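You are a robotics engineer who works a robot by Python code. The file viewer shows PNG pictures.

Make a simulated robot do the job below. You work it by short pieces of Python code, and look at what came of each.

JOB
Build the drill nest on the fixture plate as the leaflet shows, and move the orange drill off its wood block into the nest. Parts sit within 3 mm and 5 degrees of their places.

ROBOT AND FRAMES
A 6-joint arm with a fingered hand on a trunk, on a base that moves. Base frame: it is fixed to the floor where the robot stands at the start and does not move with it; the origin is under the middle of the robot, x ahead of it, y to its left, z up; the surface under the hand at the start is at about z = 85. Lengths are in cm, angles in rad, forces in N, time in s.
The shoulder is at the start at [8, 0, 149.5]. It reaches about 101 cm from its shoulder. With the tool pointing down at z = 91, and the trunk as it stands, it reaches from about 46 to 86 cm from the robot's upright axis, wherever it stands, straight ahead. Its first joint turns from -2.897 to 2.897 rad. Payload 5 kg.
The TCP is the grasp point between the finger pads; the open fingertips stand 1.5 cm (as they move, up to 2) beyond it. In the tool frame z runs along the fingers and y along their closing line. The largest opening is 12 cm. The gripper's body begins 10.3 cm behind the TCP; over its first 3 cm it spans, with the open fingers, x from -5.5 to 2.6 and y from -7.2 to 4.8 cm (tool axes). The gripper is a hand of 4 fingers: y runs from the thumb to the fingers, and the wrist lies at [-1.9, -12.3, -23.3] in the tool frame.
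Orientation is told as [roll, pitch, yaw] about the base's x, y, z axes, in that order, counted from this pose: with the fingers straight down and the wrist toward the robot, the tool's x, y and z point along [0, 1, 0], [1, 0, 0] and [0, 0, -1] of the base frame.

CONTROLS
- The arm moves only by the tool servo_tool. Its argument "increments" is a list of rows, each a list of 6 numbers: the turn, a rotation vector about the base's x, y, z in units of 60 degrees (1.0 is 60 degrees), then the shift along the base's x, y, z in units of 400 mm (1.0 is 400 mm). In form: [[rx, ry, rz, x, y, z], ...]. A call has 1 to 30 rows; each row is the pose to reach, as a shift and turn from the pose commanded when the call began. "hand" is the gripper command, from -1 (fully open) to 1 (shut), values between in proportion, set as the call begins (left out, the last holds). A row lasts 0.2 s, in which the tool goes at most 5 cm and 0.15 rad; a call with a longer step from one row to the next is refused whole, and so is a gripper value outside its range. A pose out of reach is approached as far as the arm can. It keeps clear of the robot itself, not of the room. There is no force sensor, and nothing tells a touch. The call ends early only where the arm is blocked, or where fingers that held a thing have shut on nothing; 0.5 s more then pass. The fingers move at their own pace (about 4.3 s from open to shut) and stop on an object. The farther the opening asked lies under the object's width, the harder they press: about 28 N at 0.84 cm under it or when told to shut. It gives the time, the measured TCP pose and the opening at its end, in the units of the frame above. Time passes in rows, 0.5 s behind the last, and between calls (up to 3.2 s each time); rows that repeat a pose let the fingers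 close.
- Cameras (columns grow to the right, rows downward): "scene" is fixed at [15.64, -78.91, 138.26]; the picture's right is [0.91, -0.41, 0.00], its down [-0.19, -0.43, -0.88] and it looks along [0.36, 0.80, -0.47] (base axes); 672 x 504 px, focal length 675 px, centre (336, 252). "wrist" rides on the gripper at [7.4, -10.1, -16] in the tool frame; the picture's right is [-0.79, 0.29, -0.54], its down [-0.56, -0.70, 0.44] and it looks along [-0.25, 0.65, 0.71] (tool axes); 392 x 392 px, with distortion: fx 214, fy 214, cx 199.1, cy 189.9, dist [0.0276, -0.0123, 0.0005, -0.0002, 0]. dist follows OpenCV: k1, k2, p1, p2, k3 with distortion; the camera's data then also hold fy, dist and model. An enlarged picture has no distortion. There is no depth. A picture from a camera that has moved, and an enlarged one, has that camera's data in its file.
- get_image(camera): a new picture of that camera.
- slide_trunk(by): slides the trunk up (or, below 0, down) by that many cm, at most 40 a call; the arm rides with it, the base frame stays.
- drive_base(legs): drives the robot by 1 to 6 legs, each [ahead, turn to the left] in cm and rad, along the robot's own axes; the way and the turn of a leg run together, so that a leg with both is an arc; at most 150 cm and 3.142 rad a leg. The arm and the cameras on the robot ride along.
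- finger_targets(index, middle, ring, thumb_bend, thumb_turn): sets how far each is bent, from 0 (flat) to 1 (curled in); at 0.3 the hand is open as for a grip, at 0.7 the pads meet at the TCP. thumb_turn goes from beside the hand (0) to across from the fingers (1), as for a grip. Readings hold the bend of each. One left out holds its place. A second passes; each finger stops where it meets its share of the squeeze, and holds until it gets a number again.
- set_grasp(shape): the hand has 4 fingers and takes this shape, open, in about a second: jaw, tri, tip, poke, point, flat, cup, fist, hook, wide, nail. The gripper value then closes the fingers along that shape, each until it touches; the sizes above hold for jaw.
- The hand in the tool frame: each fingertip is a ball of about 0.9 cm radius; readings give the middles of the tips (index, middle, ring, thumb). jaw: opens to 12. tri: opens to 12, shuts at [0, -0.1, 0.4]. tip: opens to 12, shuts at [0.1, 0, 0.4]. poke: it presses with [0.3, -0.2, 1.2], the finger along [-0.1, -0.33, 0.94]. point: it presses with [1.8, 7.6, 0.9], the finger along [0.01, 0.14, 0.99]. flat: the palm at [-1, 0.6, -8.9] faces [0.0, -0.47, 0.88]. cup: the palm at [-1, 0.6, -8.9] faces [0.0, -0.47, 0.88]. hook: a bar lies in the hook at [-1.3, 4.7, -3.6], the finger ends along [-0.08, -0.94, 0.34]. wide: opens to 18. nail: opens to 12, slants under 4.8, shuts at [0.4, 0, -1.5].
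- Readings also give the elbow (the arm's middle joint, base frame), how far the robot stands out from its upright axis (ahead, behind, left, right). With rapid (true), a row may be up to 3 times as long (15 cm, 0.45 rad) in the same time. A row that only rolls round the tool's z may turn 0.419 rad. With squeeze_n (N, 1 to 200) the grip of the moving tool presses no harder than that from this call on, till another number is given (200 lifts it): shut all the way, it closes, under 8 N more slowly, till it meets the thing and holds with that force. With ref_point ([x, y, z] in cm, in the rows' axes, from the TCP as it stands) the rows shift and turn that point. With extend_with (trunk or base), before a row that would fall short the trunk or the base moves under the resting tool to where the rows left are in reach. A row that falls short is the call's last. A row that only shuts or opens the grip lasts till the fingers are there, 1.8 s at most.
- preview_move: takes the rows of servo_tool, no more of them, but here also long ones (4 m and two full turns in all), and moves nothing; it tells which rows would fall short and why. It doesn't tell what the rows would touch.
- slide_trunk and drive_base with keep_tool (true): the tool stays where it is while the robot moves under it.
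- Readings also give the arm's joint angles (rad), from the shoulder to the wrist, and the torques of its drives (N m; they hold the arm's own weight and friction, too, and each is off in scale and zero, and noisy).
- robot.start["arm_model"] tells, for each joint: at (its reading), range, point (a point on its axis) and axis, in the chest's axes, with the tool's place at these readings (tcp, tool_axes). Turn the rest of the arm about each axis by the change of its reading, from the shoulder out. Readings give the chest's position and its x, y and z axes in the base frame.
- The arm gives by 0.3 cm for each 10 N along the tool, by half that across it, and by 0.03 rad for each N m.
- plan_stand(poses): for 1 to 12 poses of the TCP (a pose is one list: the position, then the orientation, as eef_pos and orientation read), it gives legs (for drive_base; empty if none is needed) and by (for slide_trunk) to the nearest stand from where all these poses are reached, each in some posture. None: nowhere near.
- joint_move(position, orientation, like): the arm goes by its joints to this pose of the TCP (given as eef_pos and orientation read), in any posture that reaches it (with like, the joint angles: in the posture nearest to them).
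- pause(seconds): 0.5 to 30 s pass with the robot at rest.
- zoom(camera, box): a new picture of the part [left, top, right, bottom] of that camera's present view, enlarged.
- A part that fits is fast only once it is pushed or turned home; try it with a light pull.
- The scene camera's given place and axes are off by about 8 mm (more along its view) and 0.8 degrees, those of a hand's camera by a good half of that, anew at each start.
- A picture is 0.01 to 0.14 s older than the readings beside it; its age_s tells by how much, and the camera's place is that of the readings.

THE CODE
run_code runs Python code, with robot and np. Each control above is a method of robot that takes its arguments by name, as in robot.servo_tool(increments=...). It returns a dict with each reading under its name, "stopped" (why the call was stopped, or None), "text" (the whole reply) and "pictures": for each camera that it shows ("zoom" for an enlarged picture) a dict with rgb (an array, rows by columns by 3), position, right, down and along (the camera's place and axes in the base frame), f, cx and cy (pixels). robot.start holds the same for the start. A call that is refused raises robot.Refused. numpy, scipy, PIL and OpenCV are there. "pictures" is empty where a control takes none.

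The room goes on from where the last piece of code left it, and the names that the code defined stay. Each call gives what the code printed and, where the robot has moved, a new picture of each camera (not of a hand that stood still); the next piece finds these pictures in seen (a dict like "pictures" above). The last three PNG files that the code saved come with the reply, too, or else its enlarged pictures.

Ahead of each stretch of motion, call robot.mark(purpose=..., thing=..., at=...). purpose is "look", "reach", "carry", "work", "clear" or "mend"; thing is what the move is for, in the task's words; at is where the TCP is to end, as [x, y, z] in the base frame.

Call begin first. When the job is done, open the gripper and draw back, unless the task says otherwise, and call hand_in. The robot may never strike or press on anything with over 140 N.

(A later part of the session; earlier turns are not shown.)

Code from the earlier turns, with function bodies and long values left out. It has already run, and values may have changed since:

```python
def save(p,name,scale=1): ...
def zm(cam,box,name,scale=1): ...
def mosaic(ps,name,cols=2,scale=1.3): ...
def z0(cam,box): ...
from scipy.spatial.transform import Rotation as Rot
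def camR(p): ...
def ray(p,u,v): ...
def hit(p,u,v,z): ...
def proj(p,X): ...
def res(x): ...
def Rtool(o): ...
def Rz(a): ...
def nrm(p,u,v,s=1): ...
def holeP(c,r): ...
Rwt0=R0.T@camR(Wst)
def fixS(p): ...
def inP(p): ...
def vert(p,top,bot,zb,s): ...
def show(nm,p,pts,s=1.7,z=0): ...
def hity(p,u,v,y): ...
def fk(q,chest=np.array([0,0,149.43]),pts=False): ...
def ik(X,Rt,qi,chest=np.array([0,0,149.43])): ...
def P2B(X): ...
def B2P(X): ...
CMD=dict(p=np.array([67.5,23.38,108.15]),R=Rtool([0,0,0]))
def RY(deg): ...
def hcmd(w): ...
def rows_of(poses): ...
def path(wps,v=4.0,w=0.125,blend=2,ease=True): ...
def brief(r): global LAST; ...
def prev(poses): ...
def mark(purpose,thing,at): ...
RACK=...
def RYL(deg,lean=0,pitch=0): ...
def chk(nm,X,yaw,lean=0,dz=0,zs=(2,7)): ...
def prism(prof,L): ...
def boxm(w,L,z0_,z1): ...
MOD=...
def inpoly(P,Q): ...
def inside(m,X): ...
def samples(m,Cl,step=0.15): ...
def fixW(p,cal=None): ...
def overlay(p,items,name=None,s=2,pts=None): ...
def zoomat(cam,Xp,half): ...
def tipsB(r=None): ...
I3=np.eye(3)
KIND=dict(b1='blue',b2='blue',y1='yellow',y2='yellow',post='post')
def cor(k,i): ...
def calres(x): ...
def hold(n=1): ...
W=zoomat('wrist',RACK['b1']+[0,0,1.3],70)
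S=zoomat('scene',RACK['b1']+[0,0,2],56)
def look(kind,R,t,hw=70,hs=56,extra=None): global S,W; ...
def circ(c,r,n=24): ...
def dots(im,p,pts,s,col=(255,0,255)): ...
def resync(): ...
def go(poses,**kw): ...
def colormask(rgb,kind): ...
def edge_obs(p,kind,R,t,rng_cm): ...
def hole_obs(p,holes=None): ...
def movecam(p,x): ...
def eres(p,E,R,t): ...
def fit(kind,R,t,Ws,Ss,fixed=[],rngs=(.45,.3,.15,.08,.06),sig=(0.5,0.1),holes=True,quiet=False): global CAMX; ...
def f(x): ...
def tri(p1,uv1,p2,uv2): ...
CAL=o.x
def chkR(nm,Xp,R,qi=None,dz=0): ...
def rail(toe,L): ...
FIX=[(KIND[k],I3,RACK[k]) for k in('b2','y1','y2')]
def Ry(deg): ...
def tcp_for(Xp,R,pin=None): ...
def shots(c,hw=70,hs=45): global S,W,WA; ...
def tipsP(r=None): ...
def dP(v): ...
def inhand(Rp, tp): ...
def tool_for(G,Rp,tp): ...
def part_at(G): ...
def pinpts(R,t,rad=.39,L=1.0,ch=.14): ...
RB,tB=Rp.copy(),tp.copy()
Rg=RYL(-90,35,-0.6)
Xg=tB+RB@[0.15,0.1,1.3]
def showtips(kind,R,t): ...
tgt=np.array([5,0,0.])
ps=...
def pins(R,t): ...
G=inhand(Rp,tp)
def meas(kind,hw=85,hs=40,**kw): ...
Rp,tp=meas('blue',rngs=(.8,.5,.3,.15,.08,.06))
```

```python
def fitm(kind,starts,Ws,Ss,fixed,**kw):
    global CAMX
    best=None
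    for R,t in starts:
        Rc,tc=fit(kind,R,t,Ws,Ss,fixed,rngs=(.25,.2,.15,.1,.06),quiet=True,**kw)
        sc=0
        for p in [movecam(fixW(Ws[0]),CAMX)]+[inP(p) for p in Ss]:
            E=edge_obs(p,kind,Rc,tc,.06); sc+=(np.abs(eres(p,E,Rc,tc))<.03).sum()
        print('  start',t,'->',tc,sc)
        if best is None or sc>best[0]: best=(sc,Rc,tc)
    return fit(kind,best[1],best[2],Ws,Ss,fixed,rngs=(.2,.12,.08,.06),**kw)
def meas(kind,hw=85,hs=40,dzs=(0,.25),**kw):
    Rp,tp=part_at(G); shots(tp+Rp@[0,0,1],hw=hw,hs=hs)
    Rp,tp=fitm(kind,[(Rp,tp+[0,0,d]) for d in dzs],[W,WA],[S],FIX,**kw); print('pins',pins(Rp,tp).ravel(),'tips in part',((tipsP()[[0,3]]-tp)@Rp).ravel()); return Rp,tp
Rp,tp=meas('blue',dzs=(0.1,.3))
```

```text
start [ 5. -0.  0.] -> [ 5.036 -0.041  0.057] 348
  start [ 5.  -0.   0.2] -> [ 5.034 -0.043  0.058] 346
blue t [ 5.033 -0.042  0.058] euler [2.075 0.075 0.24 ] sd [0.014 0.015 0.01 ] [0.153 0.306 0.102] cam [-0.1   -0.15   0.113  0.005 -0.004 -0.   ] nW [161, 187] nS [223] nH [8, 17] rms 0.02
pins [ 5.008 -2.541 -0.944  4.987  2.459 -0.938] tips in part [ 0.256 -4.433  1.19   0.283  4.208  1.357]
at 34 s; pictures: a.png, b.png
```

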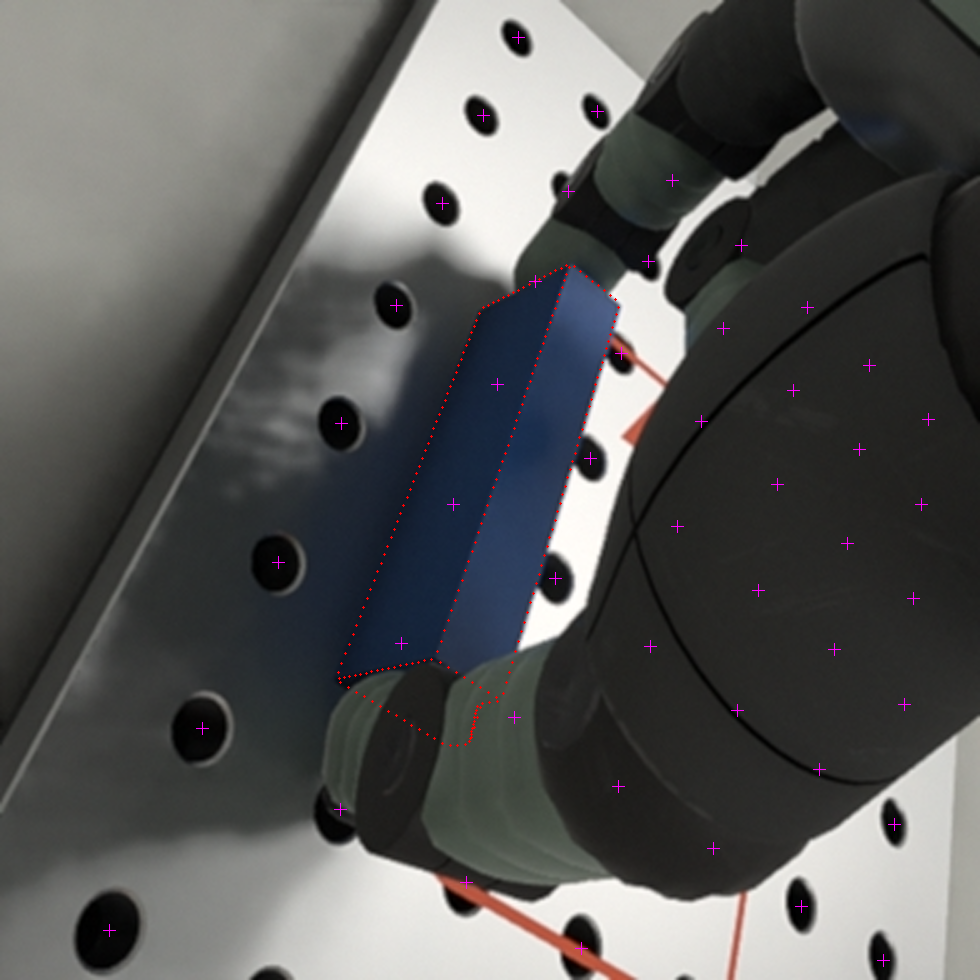

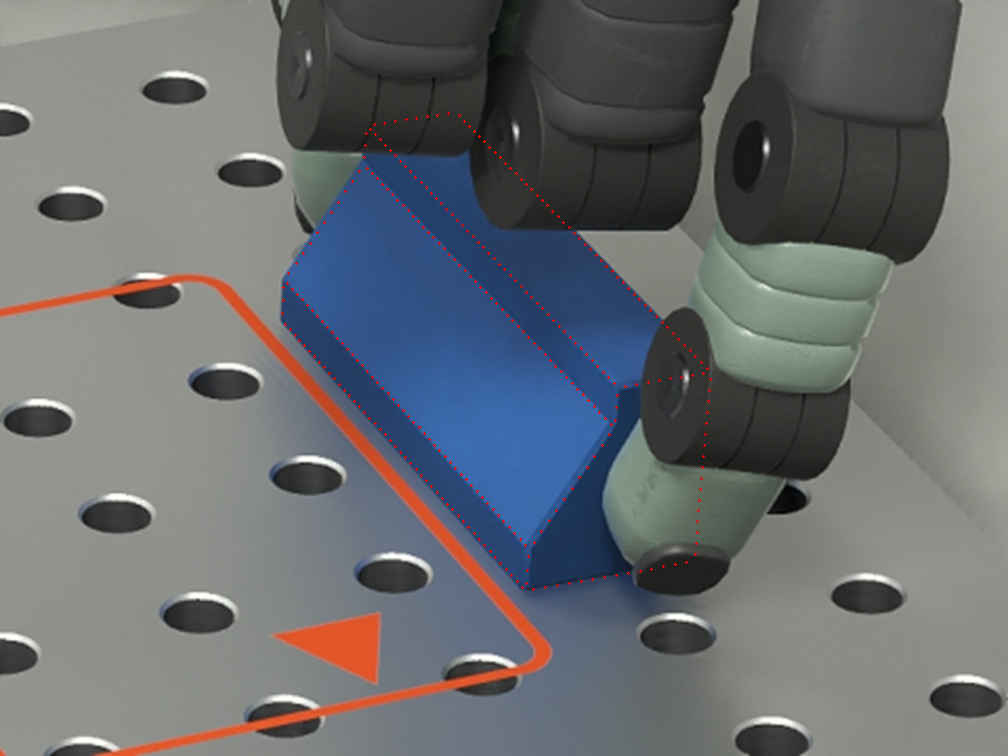

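```python
mark('work','first blue rail',CMD['p']+dP([-.1,.12,-.22]))
go(path([(CMD['p']+dP([-.1,.12,-.22]),CMD['R'])],v=.2,blend=.5))
Rp,tp=meas('blue',dzs=(0.3,))
mark('clear','first blue rail',CMD['p']+[0,0,3.5])
go(hold(1),hand=hcmd(8.8))
shots(tgt+[0,0,1],hw=85,hs=40); Rp,tp=fit('blue',I3,tgt,[W,WA],[S],FIX,rngs=(.25,.15,.1,.06))
```

```text
t 35.1 stopped None pos [58.97, 0.47, 88.3] cmd [58.714  0.666 88.056] ori [-0.143, -0.008, -1.626] rot err [-0.005  0.    -0.006] gap 6.65
  tips [[-0.01, 4.08, 0.4], [-1.09, -0.33, -7.0], [-3.33, -0.55, -7.74], [-0.2, -4.61, 0.22]] bend [0.48, 1.0, 1.0, 0.47, 1.0]
  q [-0.237, 0.428, 0.0, 1.182, -0.616, -1.888, 1.7] tau [-1.04, 16.33, 0.5, 8.47, -0.41, -0.42, -0.23] chest [-0.09, 0.0, 149.54] fk [58.982  0.453 88.31 ]
  start [ 4.9   0.12 -0.02] -> [ 5.008 -0.05  -0.002] 370
blue t [ 5.005 -0.055 -0.002] euler [0.794 0.157 0.117] sd [0.013 0.016 0.01 ] [0.132 0.294 0.091] cam [-0.165 -0.08   0.244  0.006 -0.005 -0.   ] nW [166, 180] nS [276] nH [9, 17] rms 0.019
pins [ 4.996 -2.553 -1.008  4.986  2.447 -0.995] tips in part [ 0.175 -4.267  1.402  0.087  4.425  1.563]
t 36.8 stopped None pos [58.82, 0.59, 88.15] cmd [58.714  0.666 88.056] ori [-0.145, -0.006, -1.623] rot err [-0.002  0.002 -0.003] gap 8.62
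  tips [[0.01, 5.19, 0.45], [-1.08, -0.43, -5.6], [-3.29, -0.84, -6.61], [0.02, -5.55, 0.28]] bend [0.41, 0.93, 0.95, 0.41, 0.99]
  q [-0.239, 0.426, 0.0, 1.178, -0.616, -1.887, 1.702] tau [-0.86, 19.38, 0.77, 9.85, -0.79, -0.35, -0.23] chest [-0.07, 0.0, 149.53] fk [58.795  0.501 88.082]
blue t [ 4.993 -0.041 -0.017] euler [0.595 0.014 0.068] sd [0.012 0.013 0.01 ] [0.132 0.295 0.088] cam [-0.13  -0.179  0.144  0.003 -0.002 -0.001] nW [187, 221] nS [236] nH [6, 16] rms 0.02
at 37 s; pictures: scene, wrist, a.png, b.png
```

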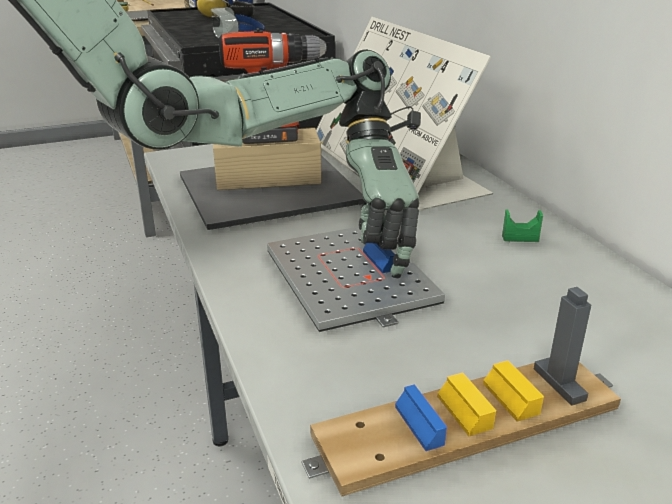

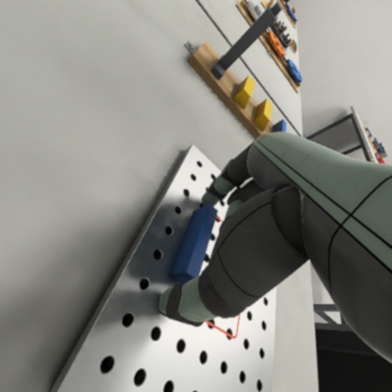

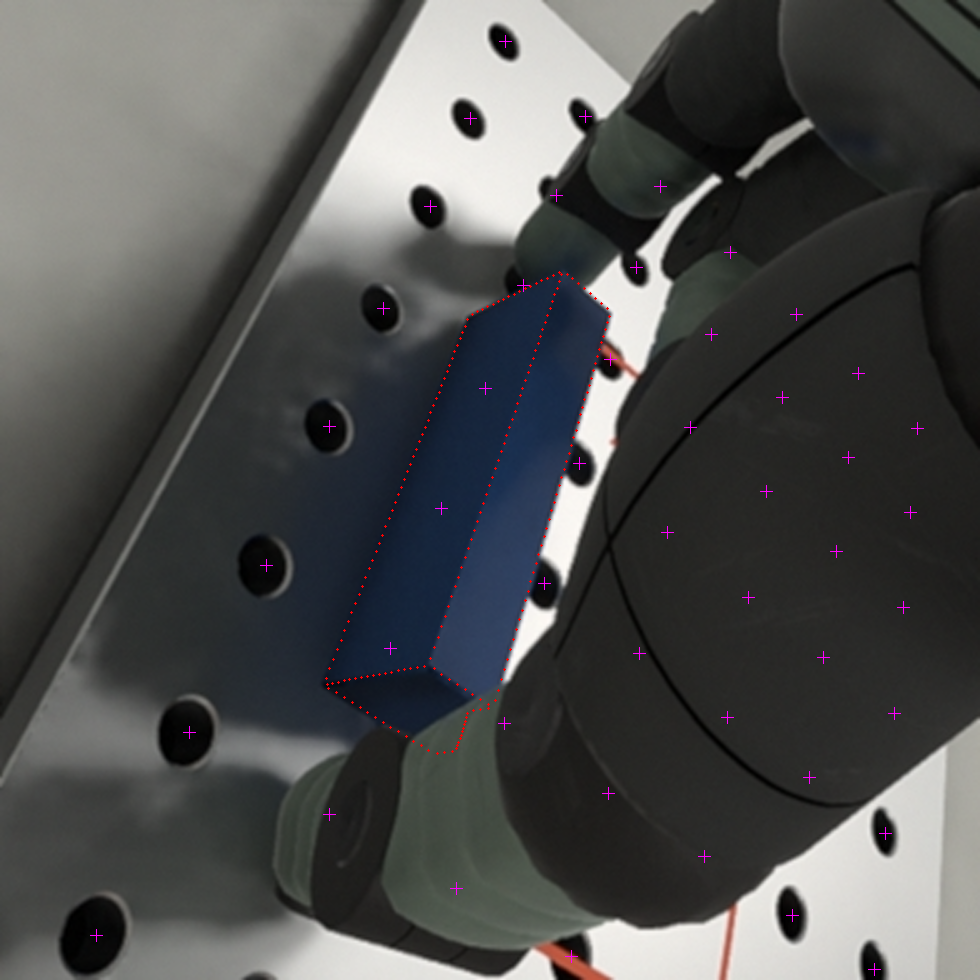

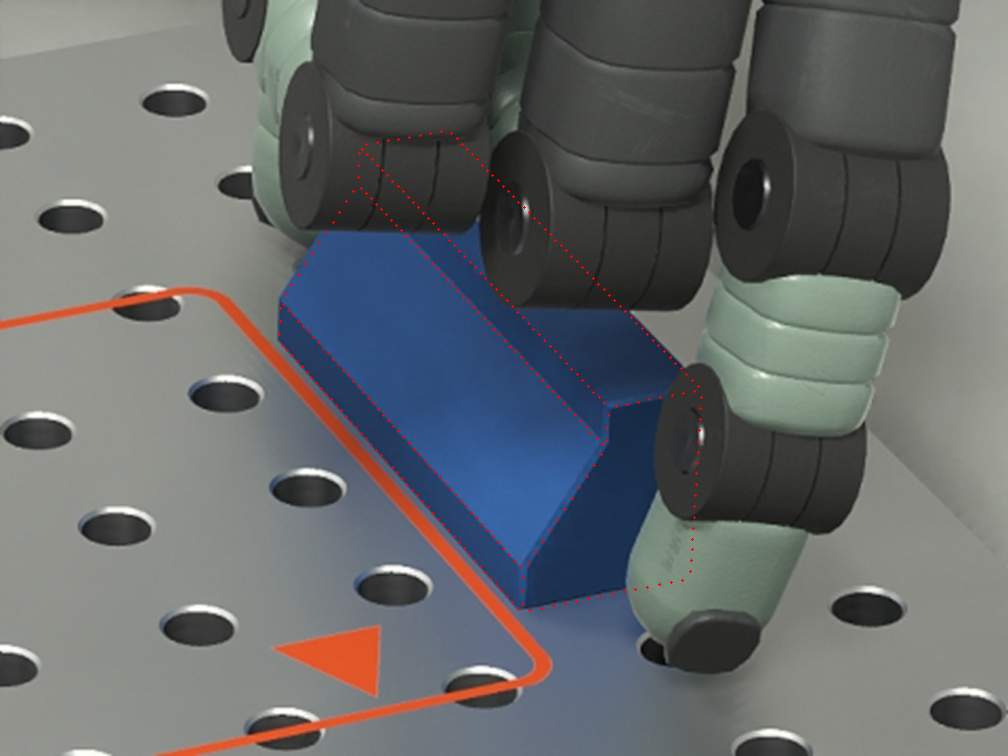

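```python
PLACED={'b1':('blue',I3,np.array([5,-.03,-.01]))}
INRACK=['b2','y1','y2']
def setfix(ex=None):
    global FIX
    FIX=[(KIND[k],I3,RACK[k]) for k in INRACK if k!=ex]+[v for k,v in PLACED.items() if k!=ex and k!='post']
setfix('b2')
Rg=RYL(-90,0,-0.6); Xg=RACK['b2']+[0.12,0.1,1.3]
mark('reach','second blue rail',tcp_for(Xg,Rg))
ps=path([(CMD['p']+[0,0,3.0],RYL(-90,-4),1.3),(tcp_for(Xg+[0.3,1,3.8],Rg),Rg,4.2),(tcp_for(Xg+[0,0,2.2],Rg),Rg,1)],blend=2); prev(ps); go(ps)
shots(Xg+[0,0,1],hs=50)
Rp,tp=fit('blue',I3,RACK['b2'],[W,WA],[S],FIX,sig=(.05,.005),rngs=(.35,.25,.15,.1,.06))
print('tips in part frame',(tipsP()[[0,3]]-tp)@Rp); showtips('blue',Rp,tp)
```

```text
15 every row is in reach
fingertips at the last pose, as now bent (base frame): [[45.9, -37.9, 90.2], [45.1, -32.2, 96.2], [42.9, -31.7, 97.2], [46.4, -27.2, 90.3]]
t 40.2 stopped None pos [46.15, -32.9, 90.39] cmd [ 46.115 -32.533  90.594] ori [0.004, -0.006, -1.619] rot err [ 0.004 -0.004  0.001] gap 8.57
  tips [[0.01, 5.19, 0.45], [-1.08, -0.43, -5.6], [-3.27, -0.83, -6.47], [0.04, -5.41, 0.31]] bend [0.41, 0.93, 0.95, 0.41, 0.99]
  q [0.504, 0.103, 0.0, 1.709, -0.578, -1.497, 1.066] tau [-1.14, 12.7, 0.44, 11.26, -0.82, 0.76, -0.23] chest [-0.06, -0.02, 149.53] fk [ 46.177 -32.841  90.609]
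blue t [ -5.933 -33.966  -0.139] euler [ 0.715 -0.192 -0.084] sd [0.009 0.014 0.012] [0.159 0.169 0.092] cam [ 0.07   0.053 -0.129  0.     0.001 -0.001] nW [212, 241] nS [190] nH [0, 0] rms 0.016
tips in part frame [[ 0.171 -5.381  3.302]
 [ 0.19   5.219  3.417]]
at 40 s; pictures: scene, wrist, a.png, b.png
```

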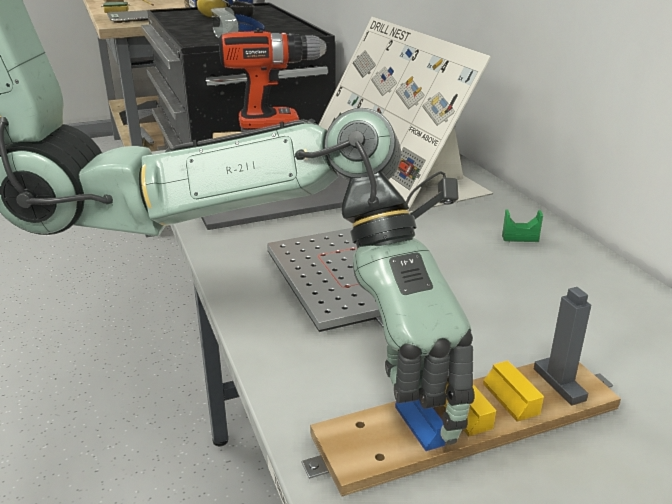

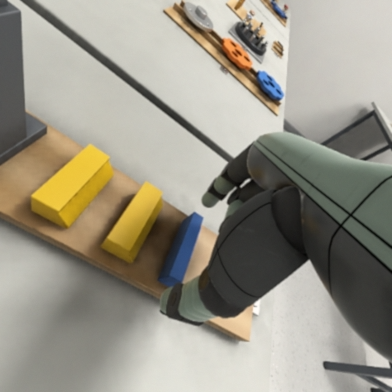

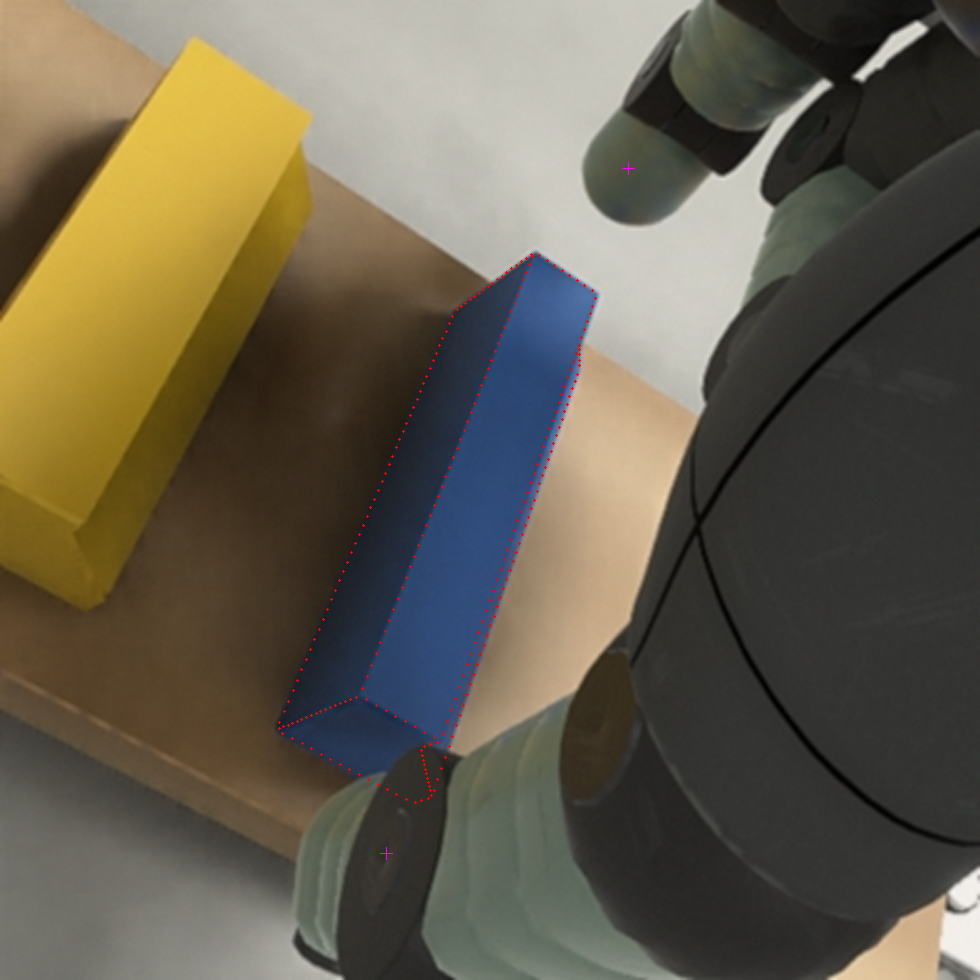

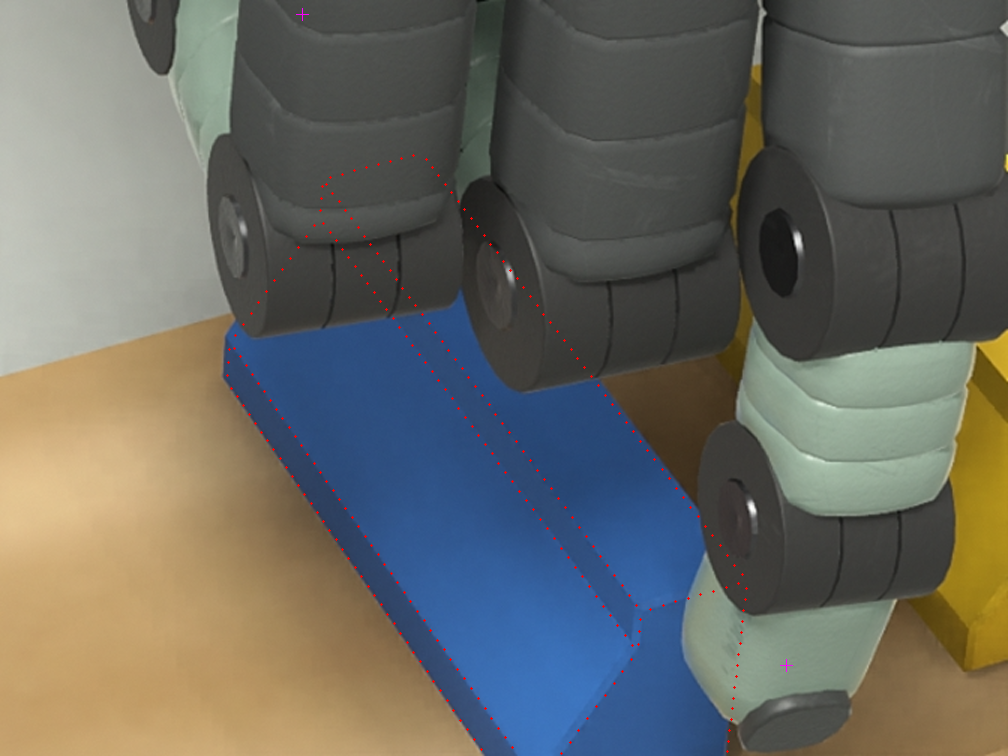

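```python
def pick(key,d,thing,final,lift=2.6,sq=6):
    global G
    kind=KIND[key]
    go(path([(CMD['p']+dP(d),CMD['R'])],v=0.9,blend=1.5))
    go(hold(1),hand=hcmd(MOD[kind][0]['L']-1.3),squeeze_n=sq)
    shots(RACK[key]+[0,0,1.3],hs=50)
    Rp,tp=fit(kind,I3,RACK[key],[W,WA],[S],FIX,sig=(.1,.02),rngs=(.35,.25,.15,.1,.06))
    tt=(tipsP()[[0,3]]-tp)@Rp; print('tips in part frame',tt.ravel())
    assert abs(LAST['finger_gap']-MOD[kind][0]['L']+.3)<.35 and np.all(np.abs(tt[:,2]-1.3)<.35) and np.all(tt[:,0]<.4) and np.all(tt[:,0]>(-.1 if kind=='blue' else -.7))
    G=inhand(Rp,tp)
    mark('carry',thing,tool_for(G,*final)[0])
    go(path([(CMD['p']+[0,0,1.2],CMD['R'],0.6),(CMD['p']+[0,0,lift],CMD['R'],1.0)],blend=1))
    Rp,tp=meas(kind,hs=50,dzs=(0,-.2)); G=inhand(Rp,tp)
Rt,tgt=Rz(np.pi),np.array([-5,0,0.])
pick('b2',[-.02,.03,-2.05],'second blue rail',(Rt,tgt))
```

```text
t 41.3 stopped None pos [46.19, -32.78, 88.7] cmd [ 46.096 -32.502  88.544] ori [0.004, -0.008, -1.619] rot err [ 0.002 -0.004  0.001] gap 8.57
  tips [[0.01, 5.19, 0.45], [-1.08, -0.43, -5.6], [-3.27, -0.83, -6.47], [0.04, -5.41, 0.31]] bend [0.41, 0.93, 0.95, 0.41, 0.99]
  q [0.501, 0.099, 0.0, 1.656, -0.583, -1.452, 1.101] tau [-0.16, 12.77, 0.8, 10.83, -0.7, 0.72, -0.24] chest [-0.06, -0.03, 149.53] fk [ 46.233 -32.759  88.643]
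t 42.6 stopped None pos [46.18, -32.8, 88.71] cmd [ 46.096 -32.502  88.544] ori [0.004, -0.008, -1.619] rot err [ 0.002 -0.004  0.001] gap 6.73
  tips [[-0.01, 4.23, 0.47], [-1.15, -0.53, -6.24], [-3.25, -0.87, -7.11], [0.0, -4.34, 0.46]] bend [0.47, 0.96, 0.98, 0.47, 1.0]
  q [0.501, 0.099, 0.0, 1.656, -0.583, -1.452, 1.1] tau [-1.02, 12.98, 0.6, 10.9, -0.61, 0.59, -0.23] chest [-0.07, -0.01, 149.53] fk [ 46.229 -32.757  88.641]
blue t [ -5.935 -33.883  -0.139] euler [ 0.906 -0.433  0.4  ] sd [0.011 0.018 0.015] [0.24  0.22  0.124] cam [ 0.088 -0.018 -0.111  0.     0.001 -0.003] nW [202, 198] nS [149] nH [0, 0] rms 0.016
tips in part frame [ 0.14  -4.46   1.606  0.233  4.11   1.617]
t 44.0 stopped None pos [46.14, -32.76, 91.2] cmd [ 46.096 -32.502  91.144] ori [0.004, -0.008, -1.619] rot err [ 0.002 -0.004  0.001] gap 6.73
  tips [[-0.01, 4.23, 0.47], [-1.1, -0.35, -7.03], [-3.38, -0.55, -7.76], [0.04, -4.39, 0.36]] bend [0.47, 1.0, 1.0, 0.47, 1.0]
  q [0.503, 0.103, 0.0, 1.724, -0.579, -1.513, 1.058] tau [-0.39, 13.94, 0.35, 11.04, -0.67, 0.71, -0.29] chest [-0.06, -0.02, 149.53] fk [ 46.053 -32.762  91.108]
  start [ -5.935 -33.883   2.461] -> [ -5.99  -33.879   2.34 ] 324
  start [ -5.935 -33.883   2.261] -> [ -5.99  -33.878   2.339] 321
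blue t [ -5.99  -33.879   2.34 ] euler [ 0.11  -0.615  0.104] sd [0.009 0.017 0.013] [0.208 0.208 0.116] cam [-0.048  0.066 -0.092 -0.002  0.    -0.003] nW [241, 236] nS [172] nH [0, 0] rms 0.015
pins [ -5.988 -36.389   1.367  -5.997 -31.39    1.313] tips in part [ 0.081 -4.396  1.655  0.164  4.224  1.769]
at 44 s; pictures: scene, wrist, a.png, b.png
```

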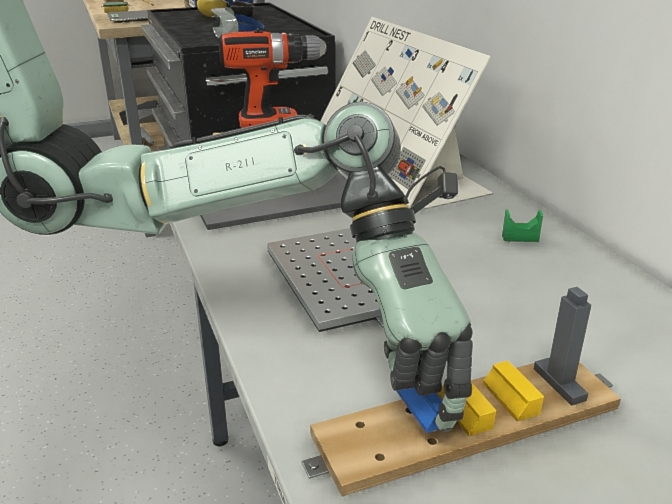

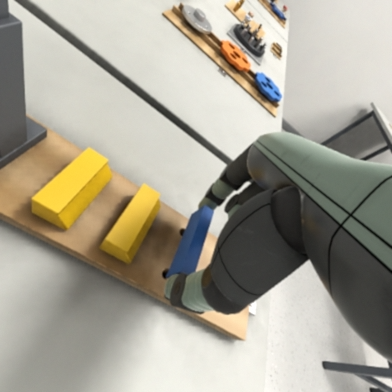

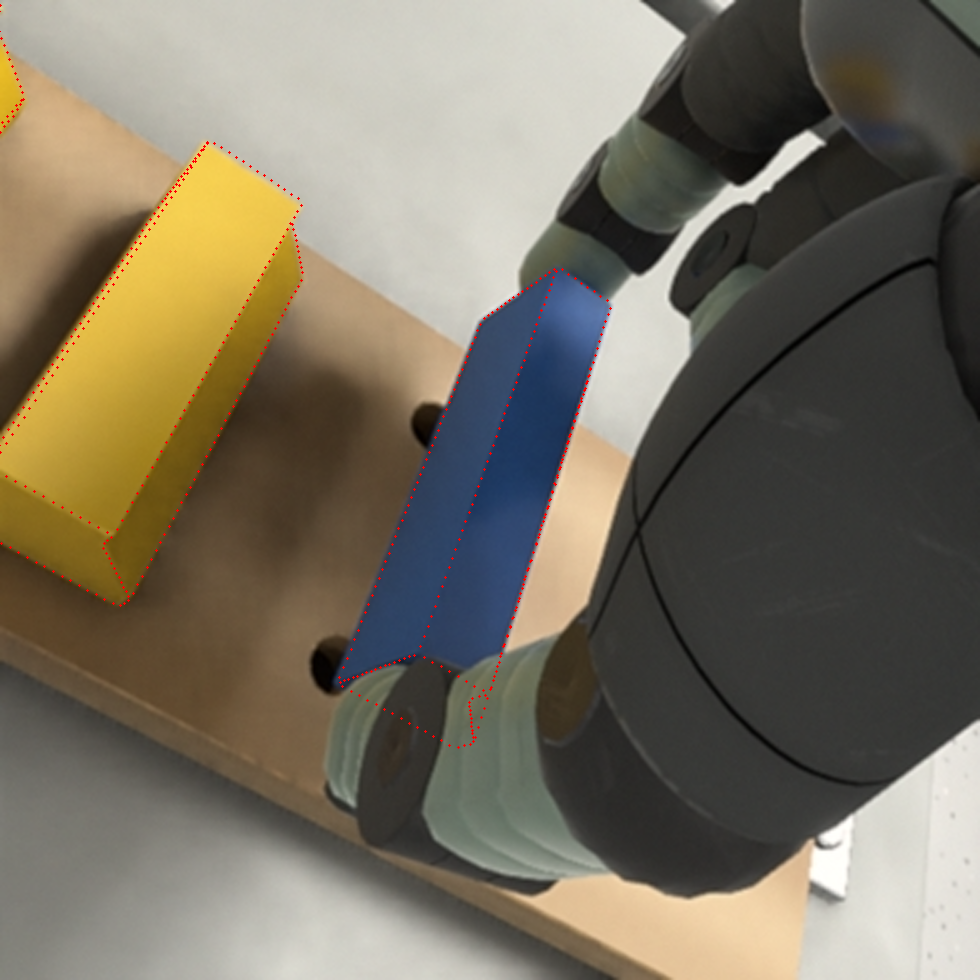

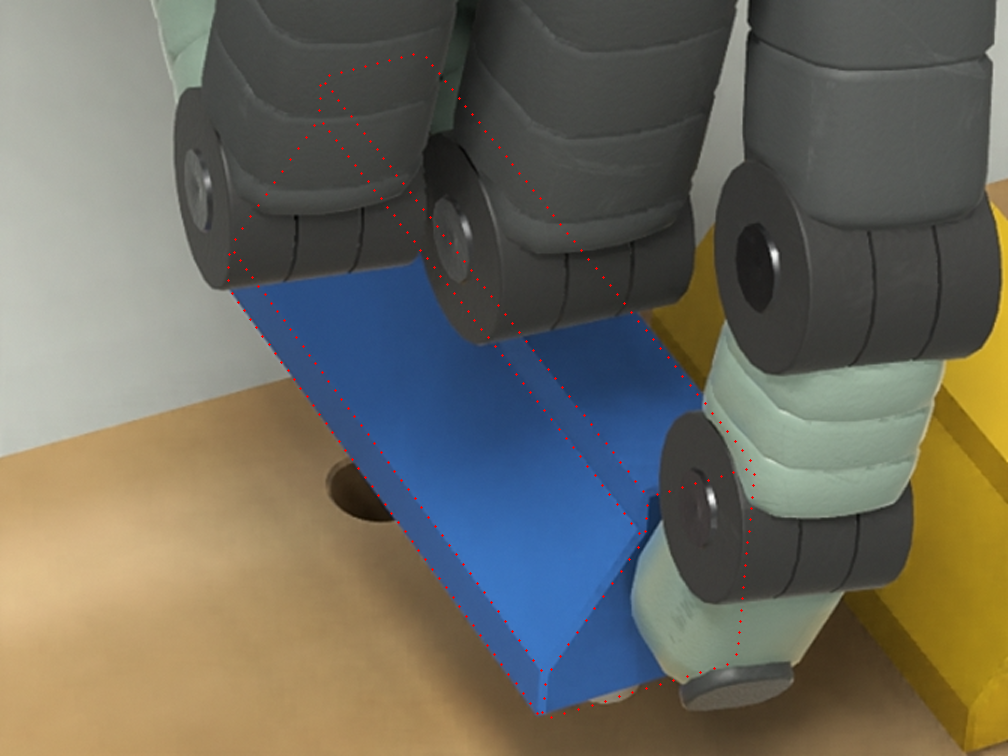

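```python
INRACK=['y1','y2']
for k in('y1','y2','post'): RACK[k]=RACK[k]+[0.01,0,-0.06]
setfix()
CWT=np.array([7.42,-10.14,-15.87])
def toolP():
    Rt_=camR(W)@Rwt0.T; pt_=np.array(W['position'])-Rt_@CWT
    C=fixW(W)['position']; dR=Rot.from_rotvec(CAMX[3:]).as_matrix()
    return dR@Rz(-CAL[3])@Rt_, dR@(B2P(pt_)-C)+C+CAMX[:3]
def tipsP():
    R,p=toolP(); return p+np.array(LAST['fingertips'])@R.T
ps=path([(*tool_for(G,Rz(np.radians(25)),np.array([-6,-26,2.9])),2.4),(*tool_for(G,Rz(np.radians(100)),np.array([-5.5,-12,2.4])),2.4),(*tool_for(G,Rz(np.radians(170)),tgt+[0,-.6,1.9]),2.4),(*tool_for(G,Rt,tgt+[0,0,1.5]),1)],w=.118,blend=2.5); prev(ps)
go(ps)
Rp,tp=meas('blue',dzs=(0,.2,-.2))
```

```text
30 every row is in reach
fingertips at the last pose, as now bent (base frame): [[48.7, 5.2, 89.8], [49.6, 0.6, 97.3], [51.8, 0.3, 98.1], [48.2, -3.4, 89.9]]
t 50.3 stopped None pos [48.6, 0.91, 90.24] cmd [48.474  1.197 90.305] ori [0.002, 0.003, 1.522] rot err [-0.003  0.     0.002] gap 6.73
  tips [[-0.01, 4.23, 0.47], [-1.1, -0.35, -7.03], [-3.38, -0.55, -7.76], [0.04, -4.39, 0.36]] bend [0.47, 1.0, 1.0, 0.47, 1.0]
  q [0.264, 0.14, 0.0, 1.66, 0.661, -1.883, -1.6] tau [-0.65, 13.67, 0.8, 10.22, 1.62, -0.14, -0.21] chest [-0.07, -0.01, 149.53] fk [48.59   0.92  90.361]
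  start [-5.  -0.   1.5] -> [-4.888 -0.357  1.864] 320
  start [-5.  -0.   1.7] -> [-4.934 -0.44   1.97 ] 300
  start [-5.  -0.   1.3] -> [-4.773 -0.115  1.763] 152
blue t [-4.891 -0.365  1.872] euler [  -0.355   -0.161 -179.814] sd [0.018 0.045 0.038] [0.307 0.199 0.145] cam [-0.021  0.147 -0.043  0.006  0.001 -0.001] nW [228, 218] nS [178] nH [10, 13] rms 0.017
pins [-4.906  2.138  0.879 -4.889 -2.862  0.865] tips in part [-0.013 -4.631  1.345  0.058  3.989  1.478]
at 50 s; pictures: scene, wrist, a.png, b.png
```

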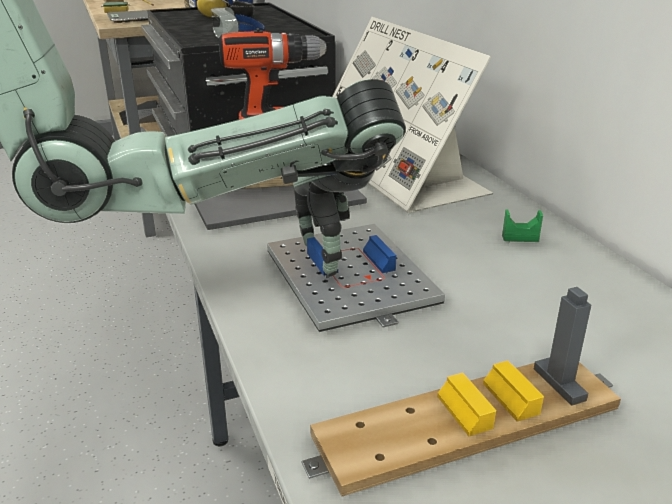

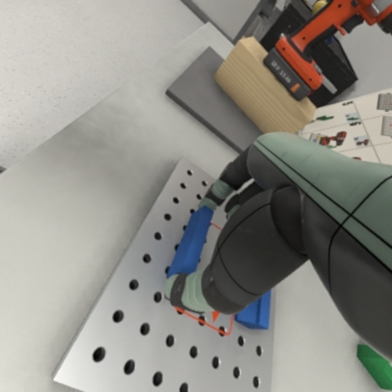

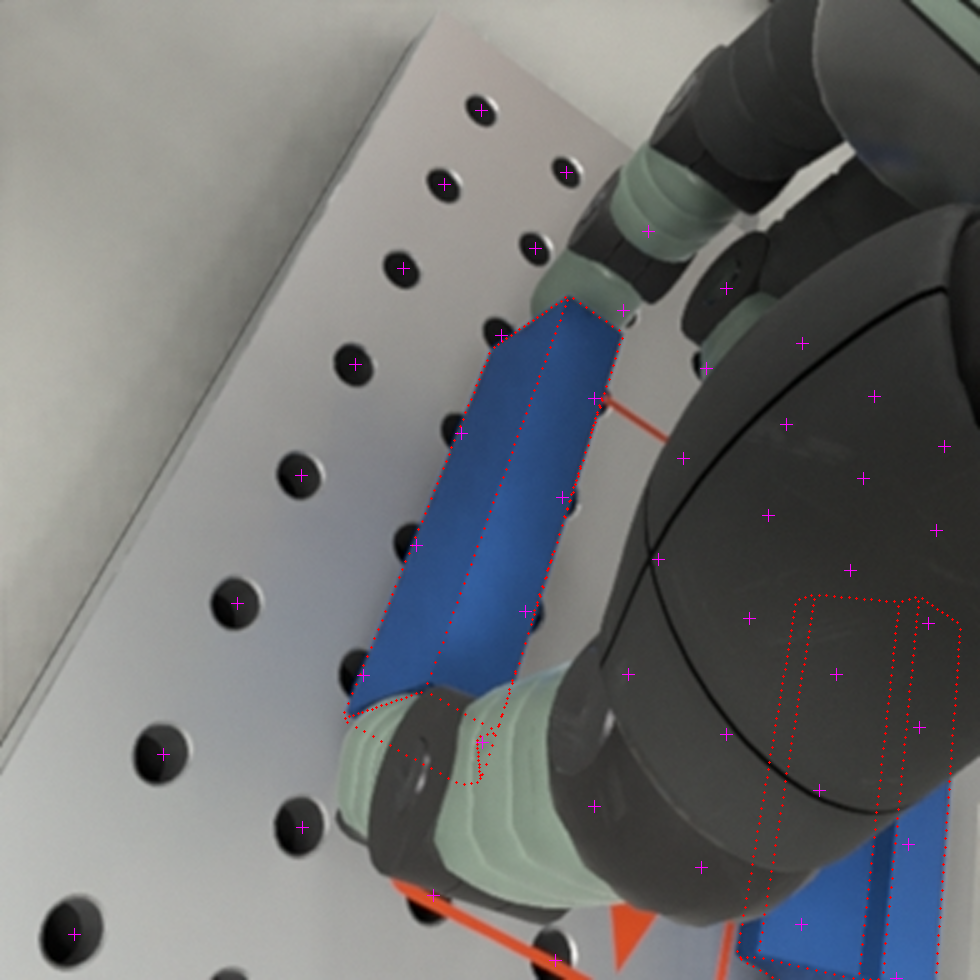

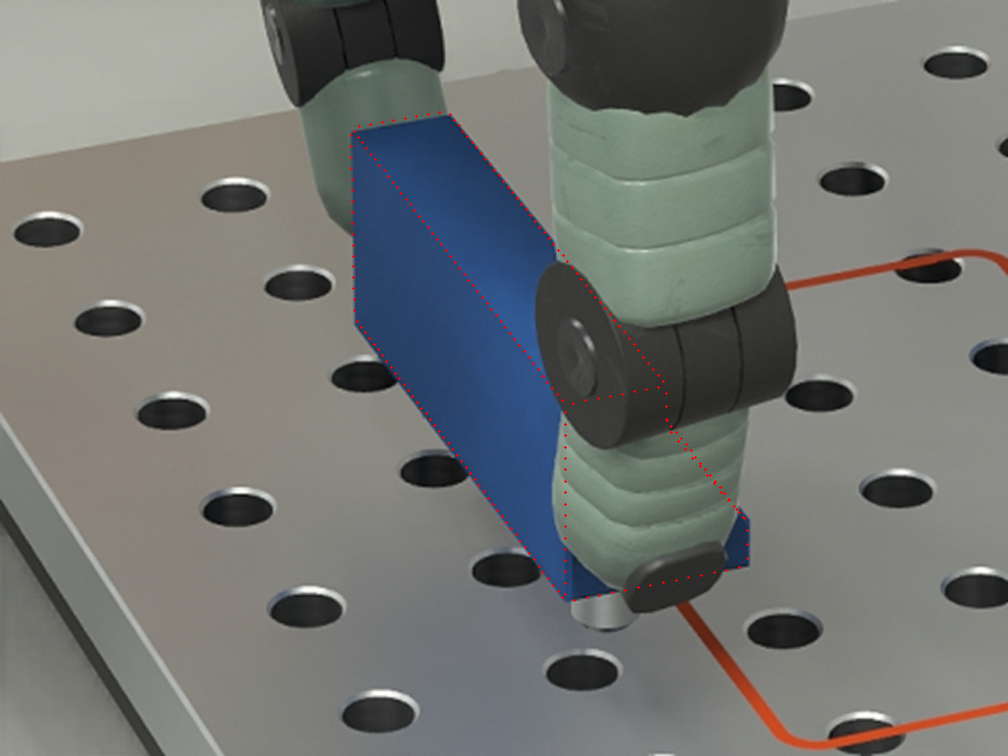

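```python
WD1=movecam(fixW(z0('wrist',[250,0,392,142])),CAMX); save(WD1,'c.png',3)
G=inhand(Rp,tp+[0.035,0.065,-0.06])
go(path([(*tool_for(G,Rt,tgt+[0,0,1.2]),0.35)],blend=1))
Rp,tp=meas('blue',hw=75,hs=32,dzs=(0,.15,-.15))
```

```text
t 51.3 stopped None pos [48.52, 1.3, 89.76] cmd [48.335  1.51  89.691] ori [0.003, 0.003, 1.522] rot err [0.    0.007 0.005] gap 6.73
  tips [[-0.01, 4.23, 0.47], [-1.1, -0.35, -7.03], [-3.38, -0.55, -7.76], [0.04, -4.39, 0.36]] bend [0.47, 1.0, 1.0, 0.47, 1.0]
  q [0.257, 0.134, 0.0, 1.649, 0.66, -1.866, -1.606] tau [-1.0, 13.46, 0.59, 10.22, 1.61, -0.06, -0.29] chest [-0.05, -0.02, 149.53] fk [48.491  1.304 89.75 ]
  start [-5.  -0.   1.2] -> [-4.99  -0.005  1.195] 326
  start [-5.   -0.    1.35] -> [-4.988  0.001  1.189] 324
  start [-5.   -0.    1.05] -> [-4.989 -0.004  1.193] 324
blue t [-4.986  0.011  1.18 ] euler [  -0.684    0.177 -179.914] sd [0.016 0.04  0.032] [0.272 0.188 0.139] cam [ 0.015  0.157 -0.093  0.002  0.004 -0.   ] nW [221, 222] nS [177] nH [7, 12] rms 0.016
pins [-5.001  2.508  0.172 -4.994 -2.492  0.188] tips in part [ 0.029 -4.55   1.445  0.092  4.07   1.555]
at 51 s; pictures: scene, wrist, c.png, a.png, b.png
```

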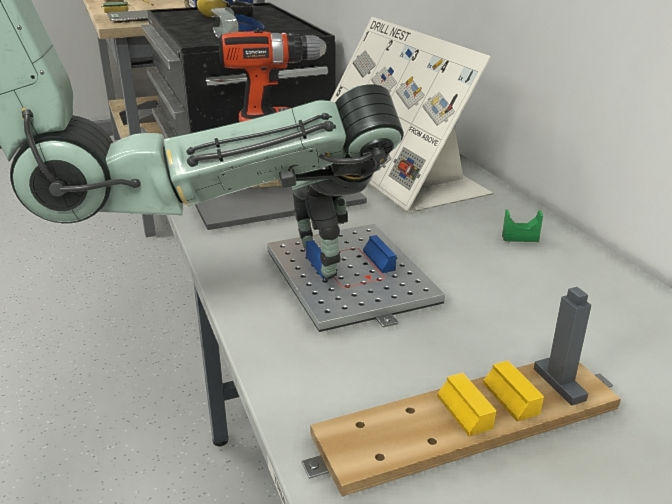

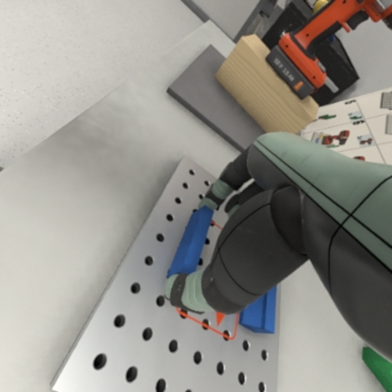

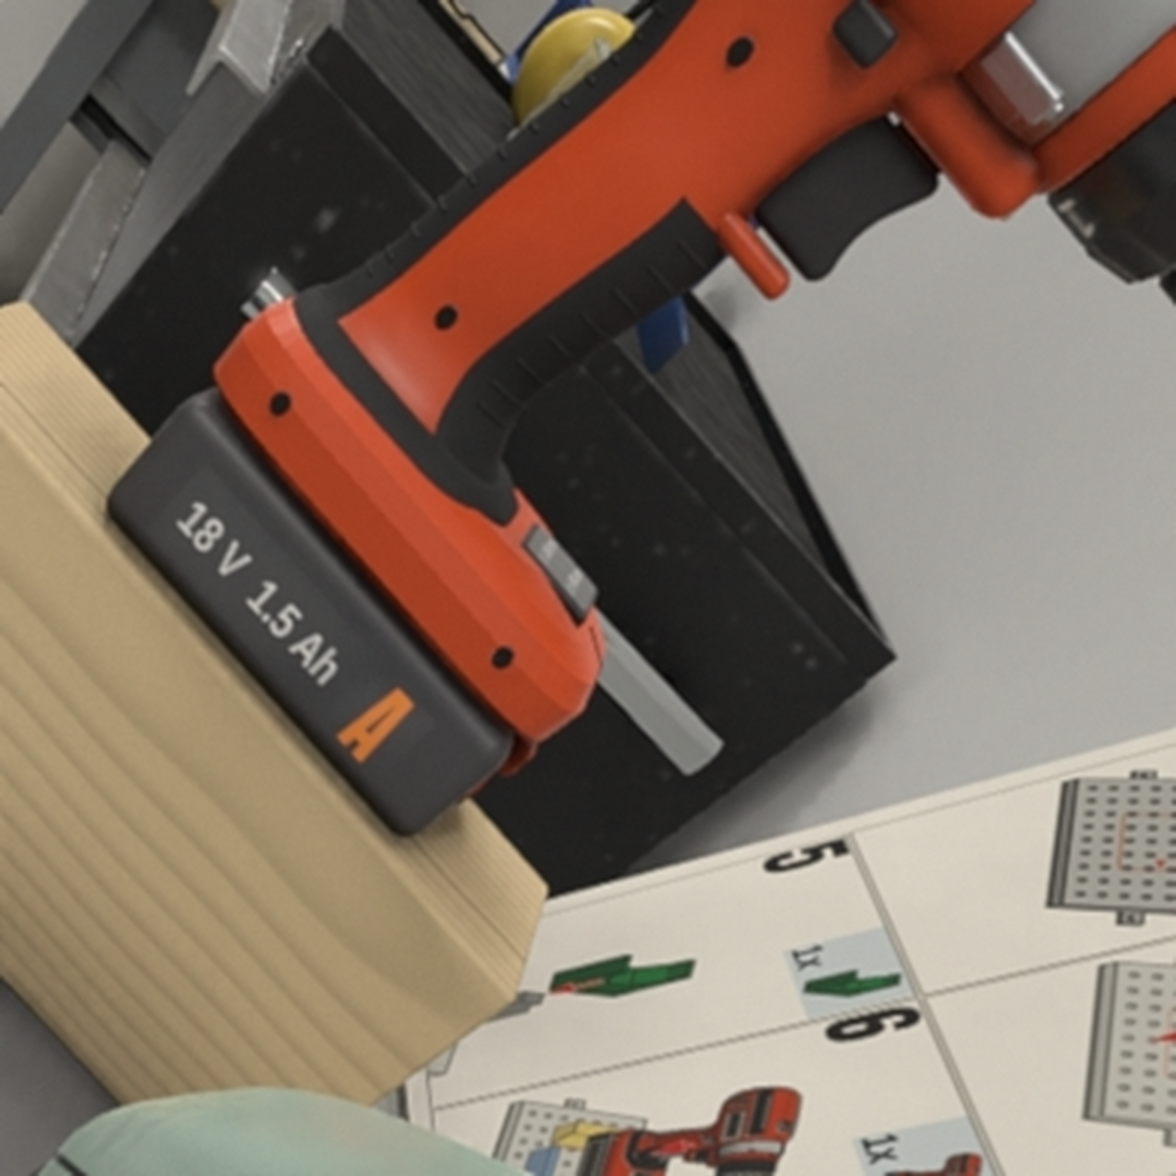

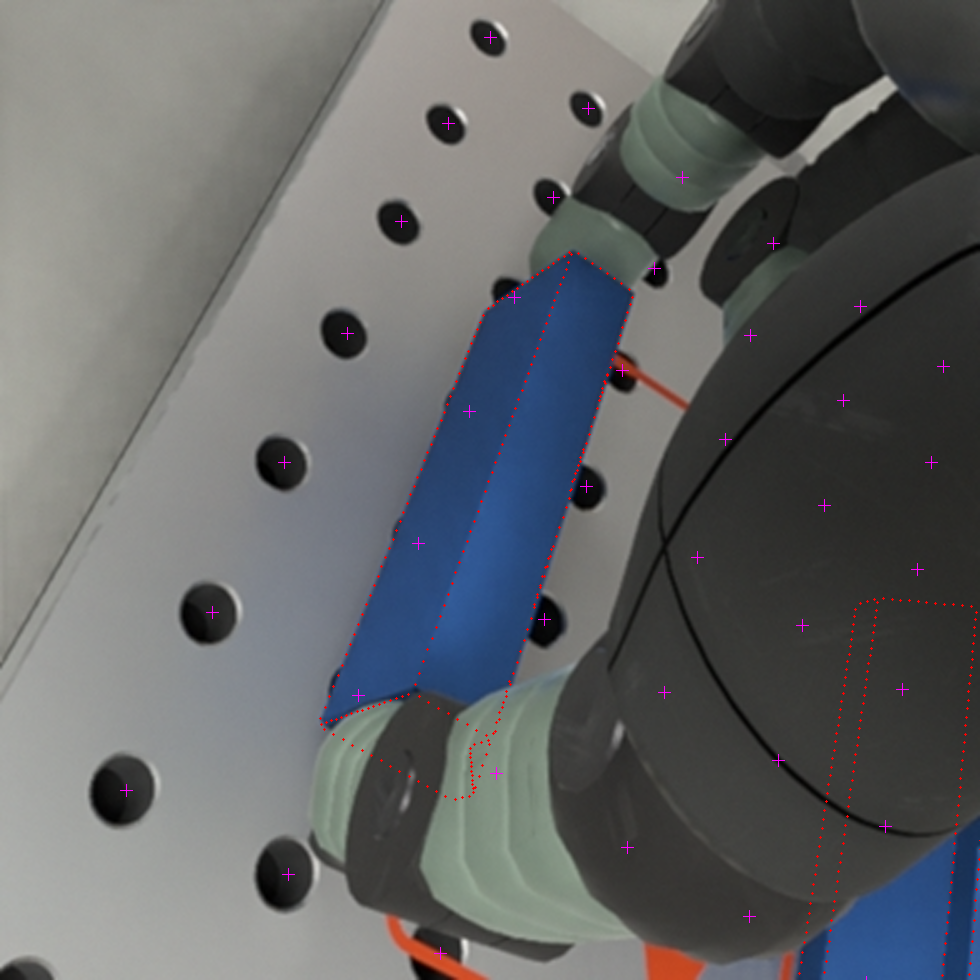

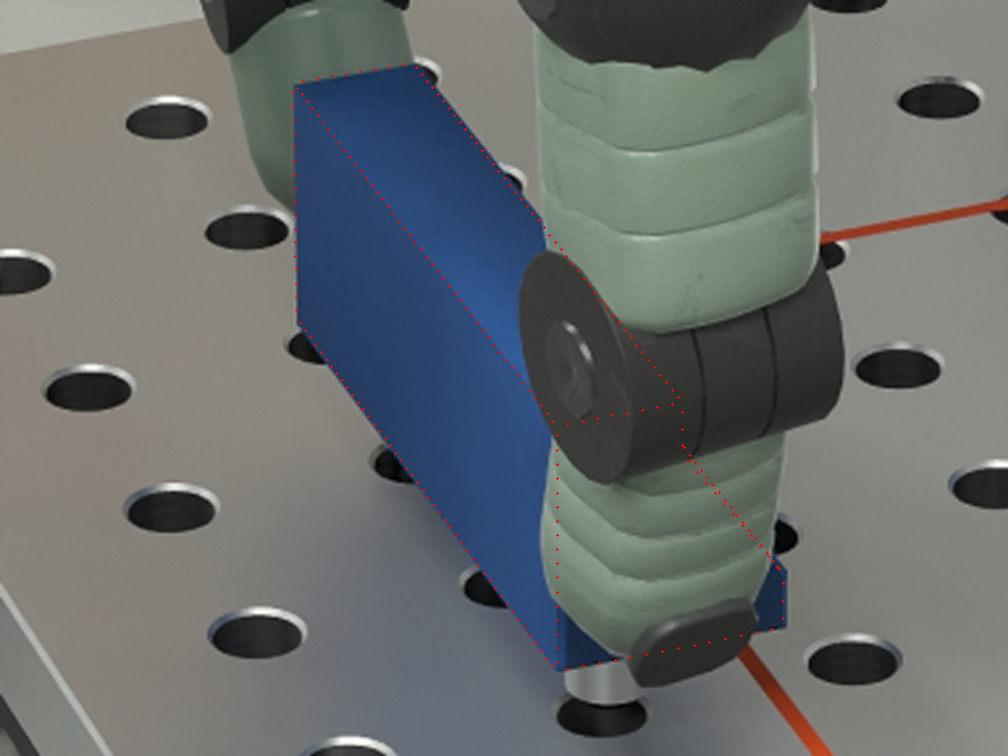

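```python
G=inhand(Rp,tp)
def insert(kind,Rt,tgt,zend=-0.22):
    go(path([(*tool_for(G,Rt,tgt+[0,0,1.0]),0.3),(*tool_for(G,Rt,tgt+[0,0,zend]),0.3)],blend=1))
    return meas(kind,dzs=(-zend,-zend+.3))
Rp,tp=insert('blue',Rt,tgt)
```

```text
t 52.9 stopped None pos [48.47, 1.34, 88.48] cmd [48.298  1.495 88.288] ori [-0.019, 0.002, 1.513] rot err [-0.002 -0.003 -0.002] gap 6.73
  tips [[0.0, 4.05, 0.49], [-1.1, -0.35, -7.03], [-3.38, -0.55, -7.76], [-0.05, -4.65, 0.42]] bend [0.48, 1.0, 1.0, 0.46, 1.0]
  q [0.26, 0.115, 0.0, 1.637, 0.656, -1.824, -1.63] tau [-2.17, 10.75, 0.64, 8.81, 1.49, 0.15, -0.23] chest [-0.12, -0.05, 149.54] fk [48.323  1.352 88.511]
  start [-5. -0.  0.] -> [-5.12  -0.124  0.149] 330
  start [-5.  -0.   0.3] -> [-5.123 -0.138  0.159] 332
blue t [-5.123 -0.134  0.159] euler [  0.331   0.143 179.736] sd [0.019 0.044 0.04 ] [0.402 0.208 0.176] cam [ 0.103  0.172 -0.071  0.002  0.001 -0.   ] nW [202, 200] nS [148] nH [9, 9] rms 0.014
pins [-5.106  2.363 -0.847 -5.129 -2.637 -0.835] tips in part [-0.007 -4.55   1.287 -0.027  4.15   1.331]
at 53 s; pictures: scene, wrist, a.png, b.png
```

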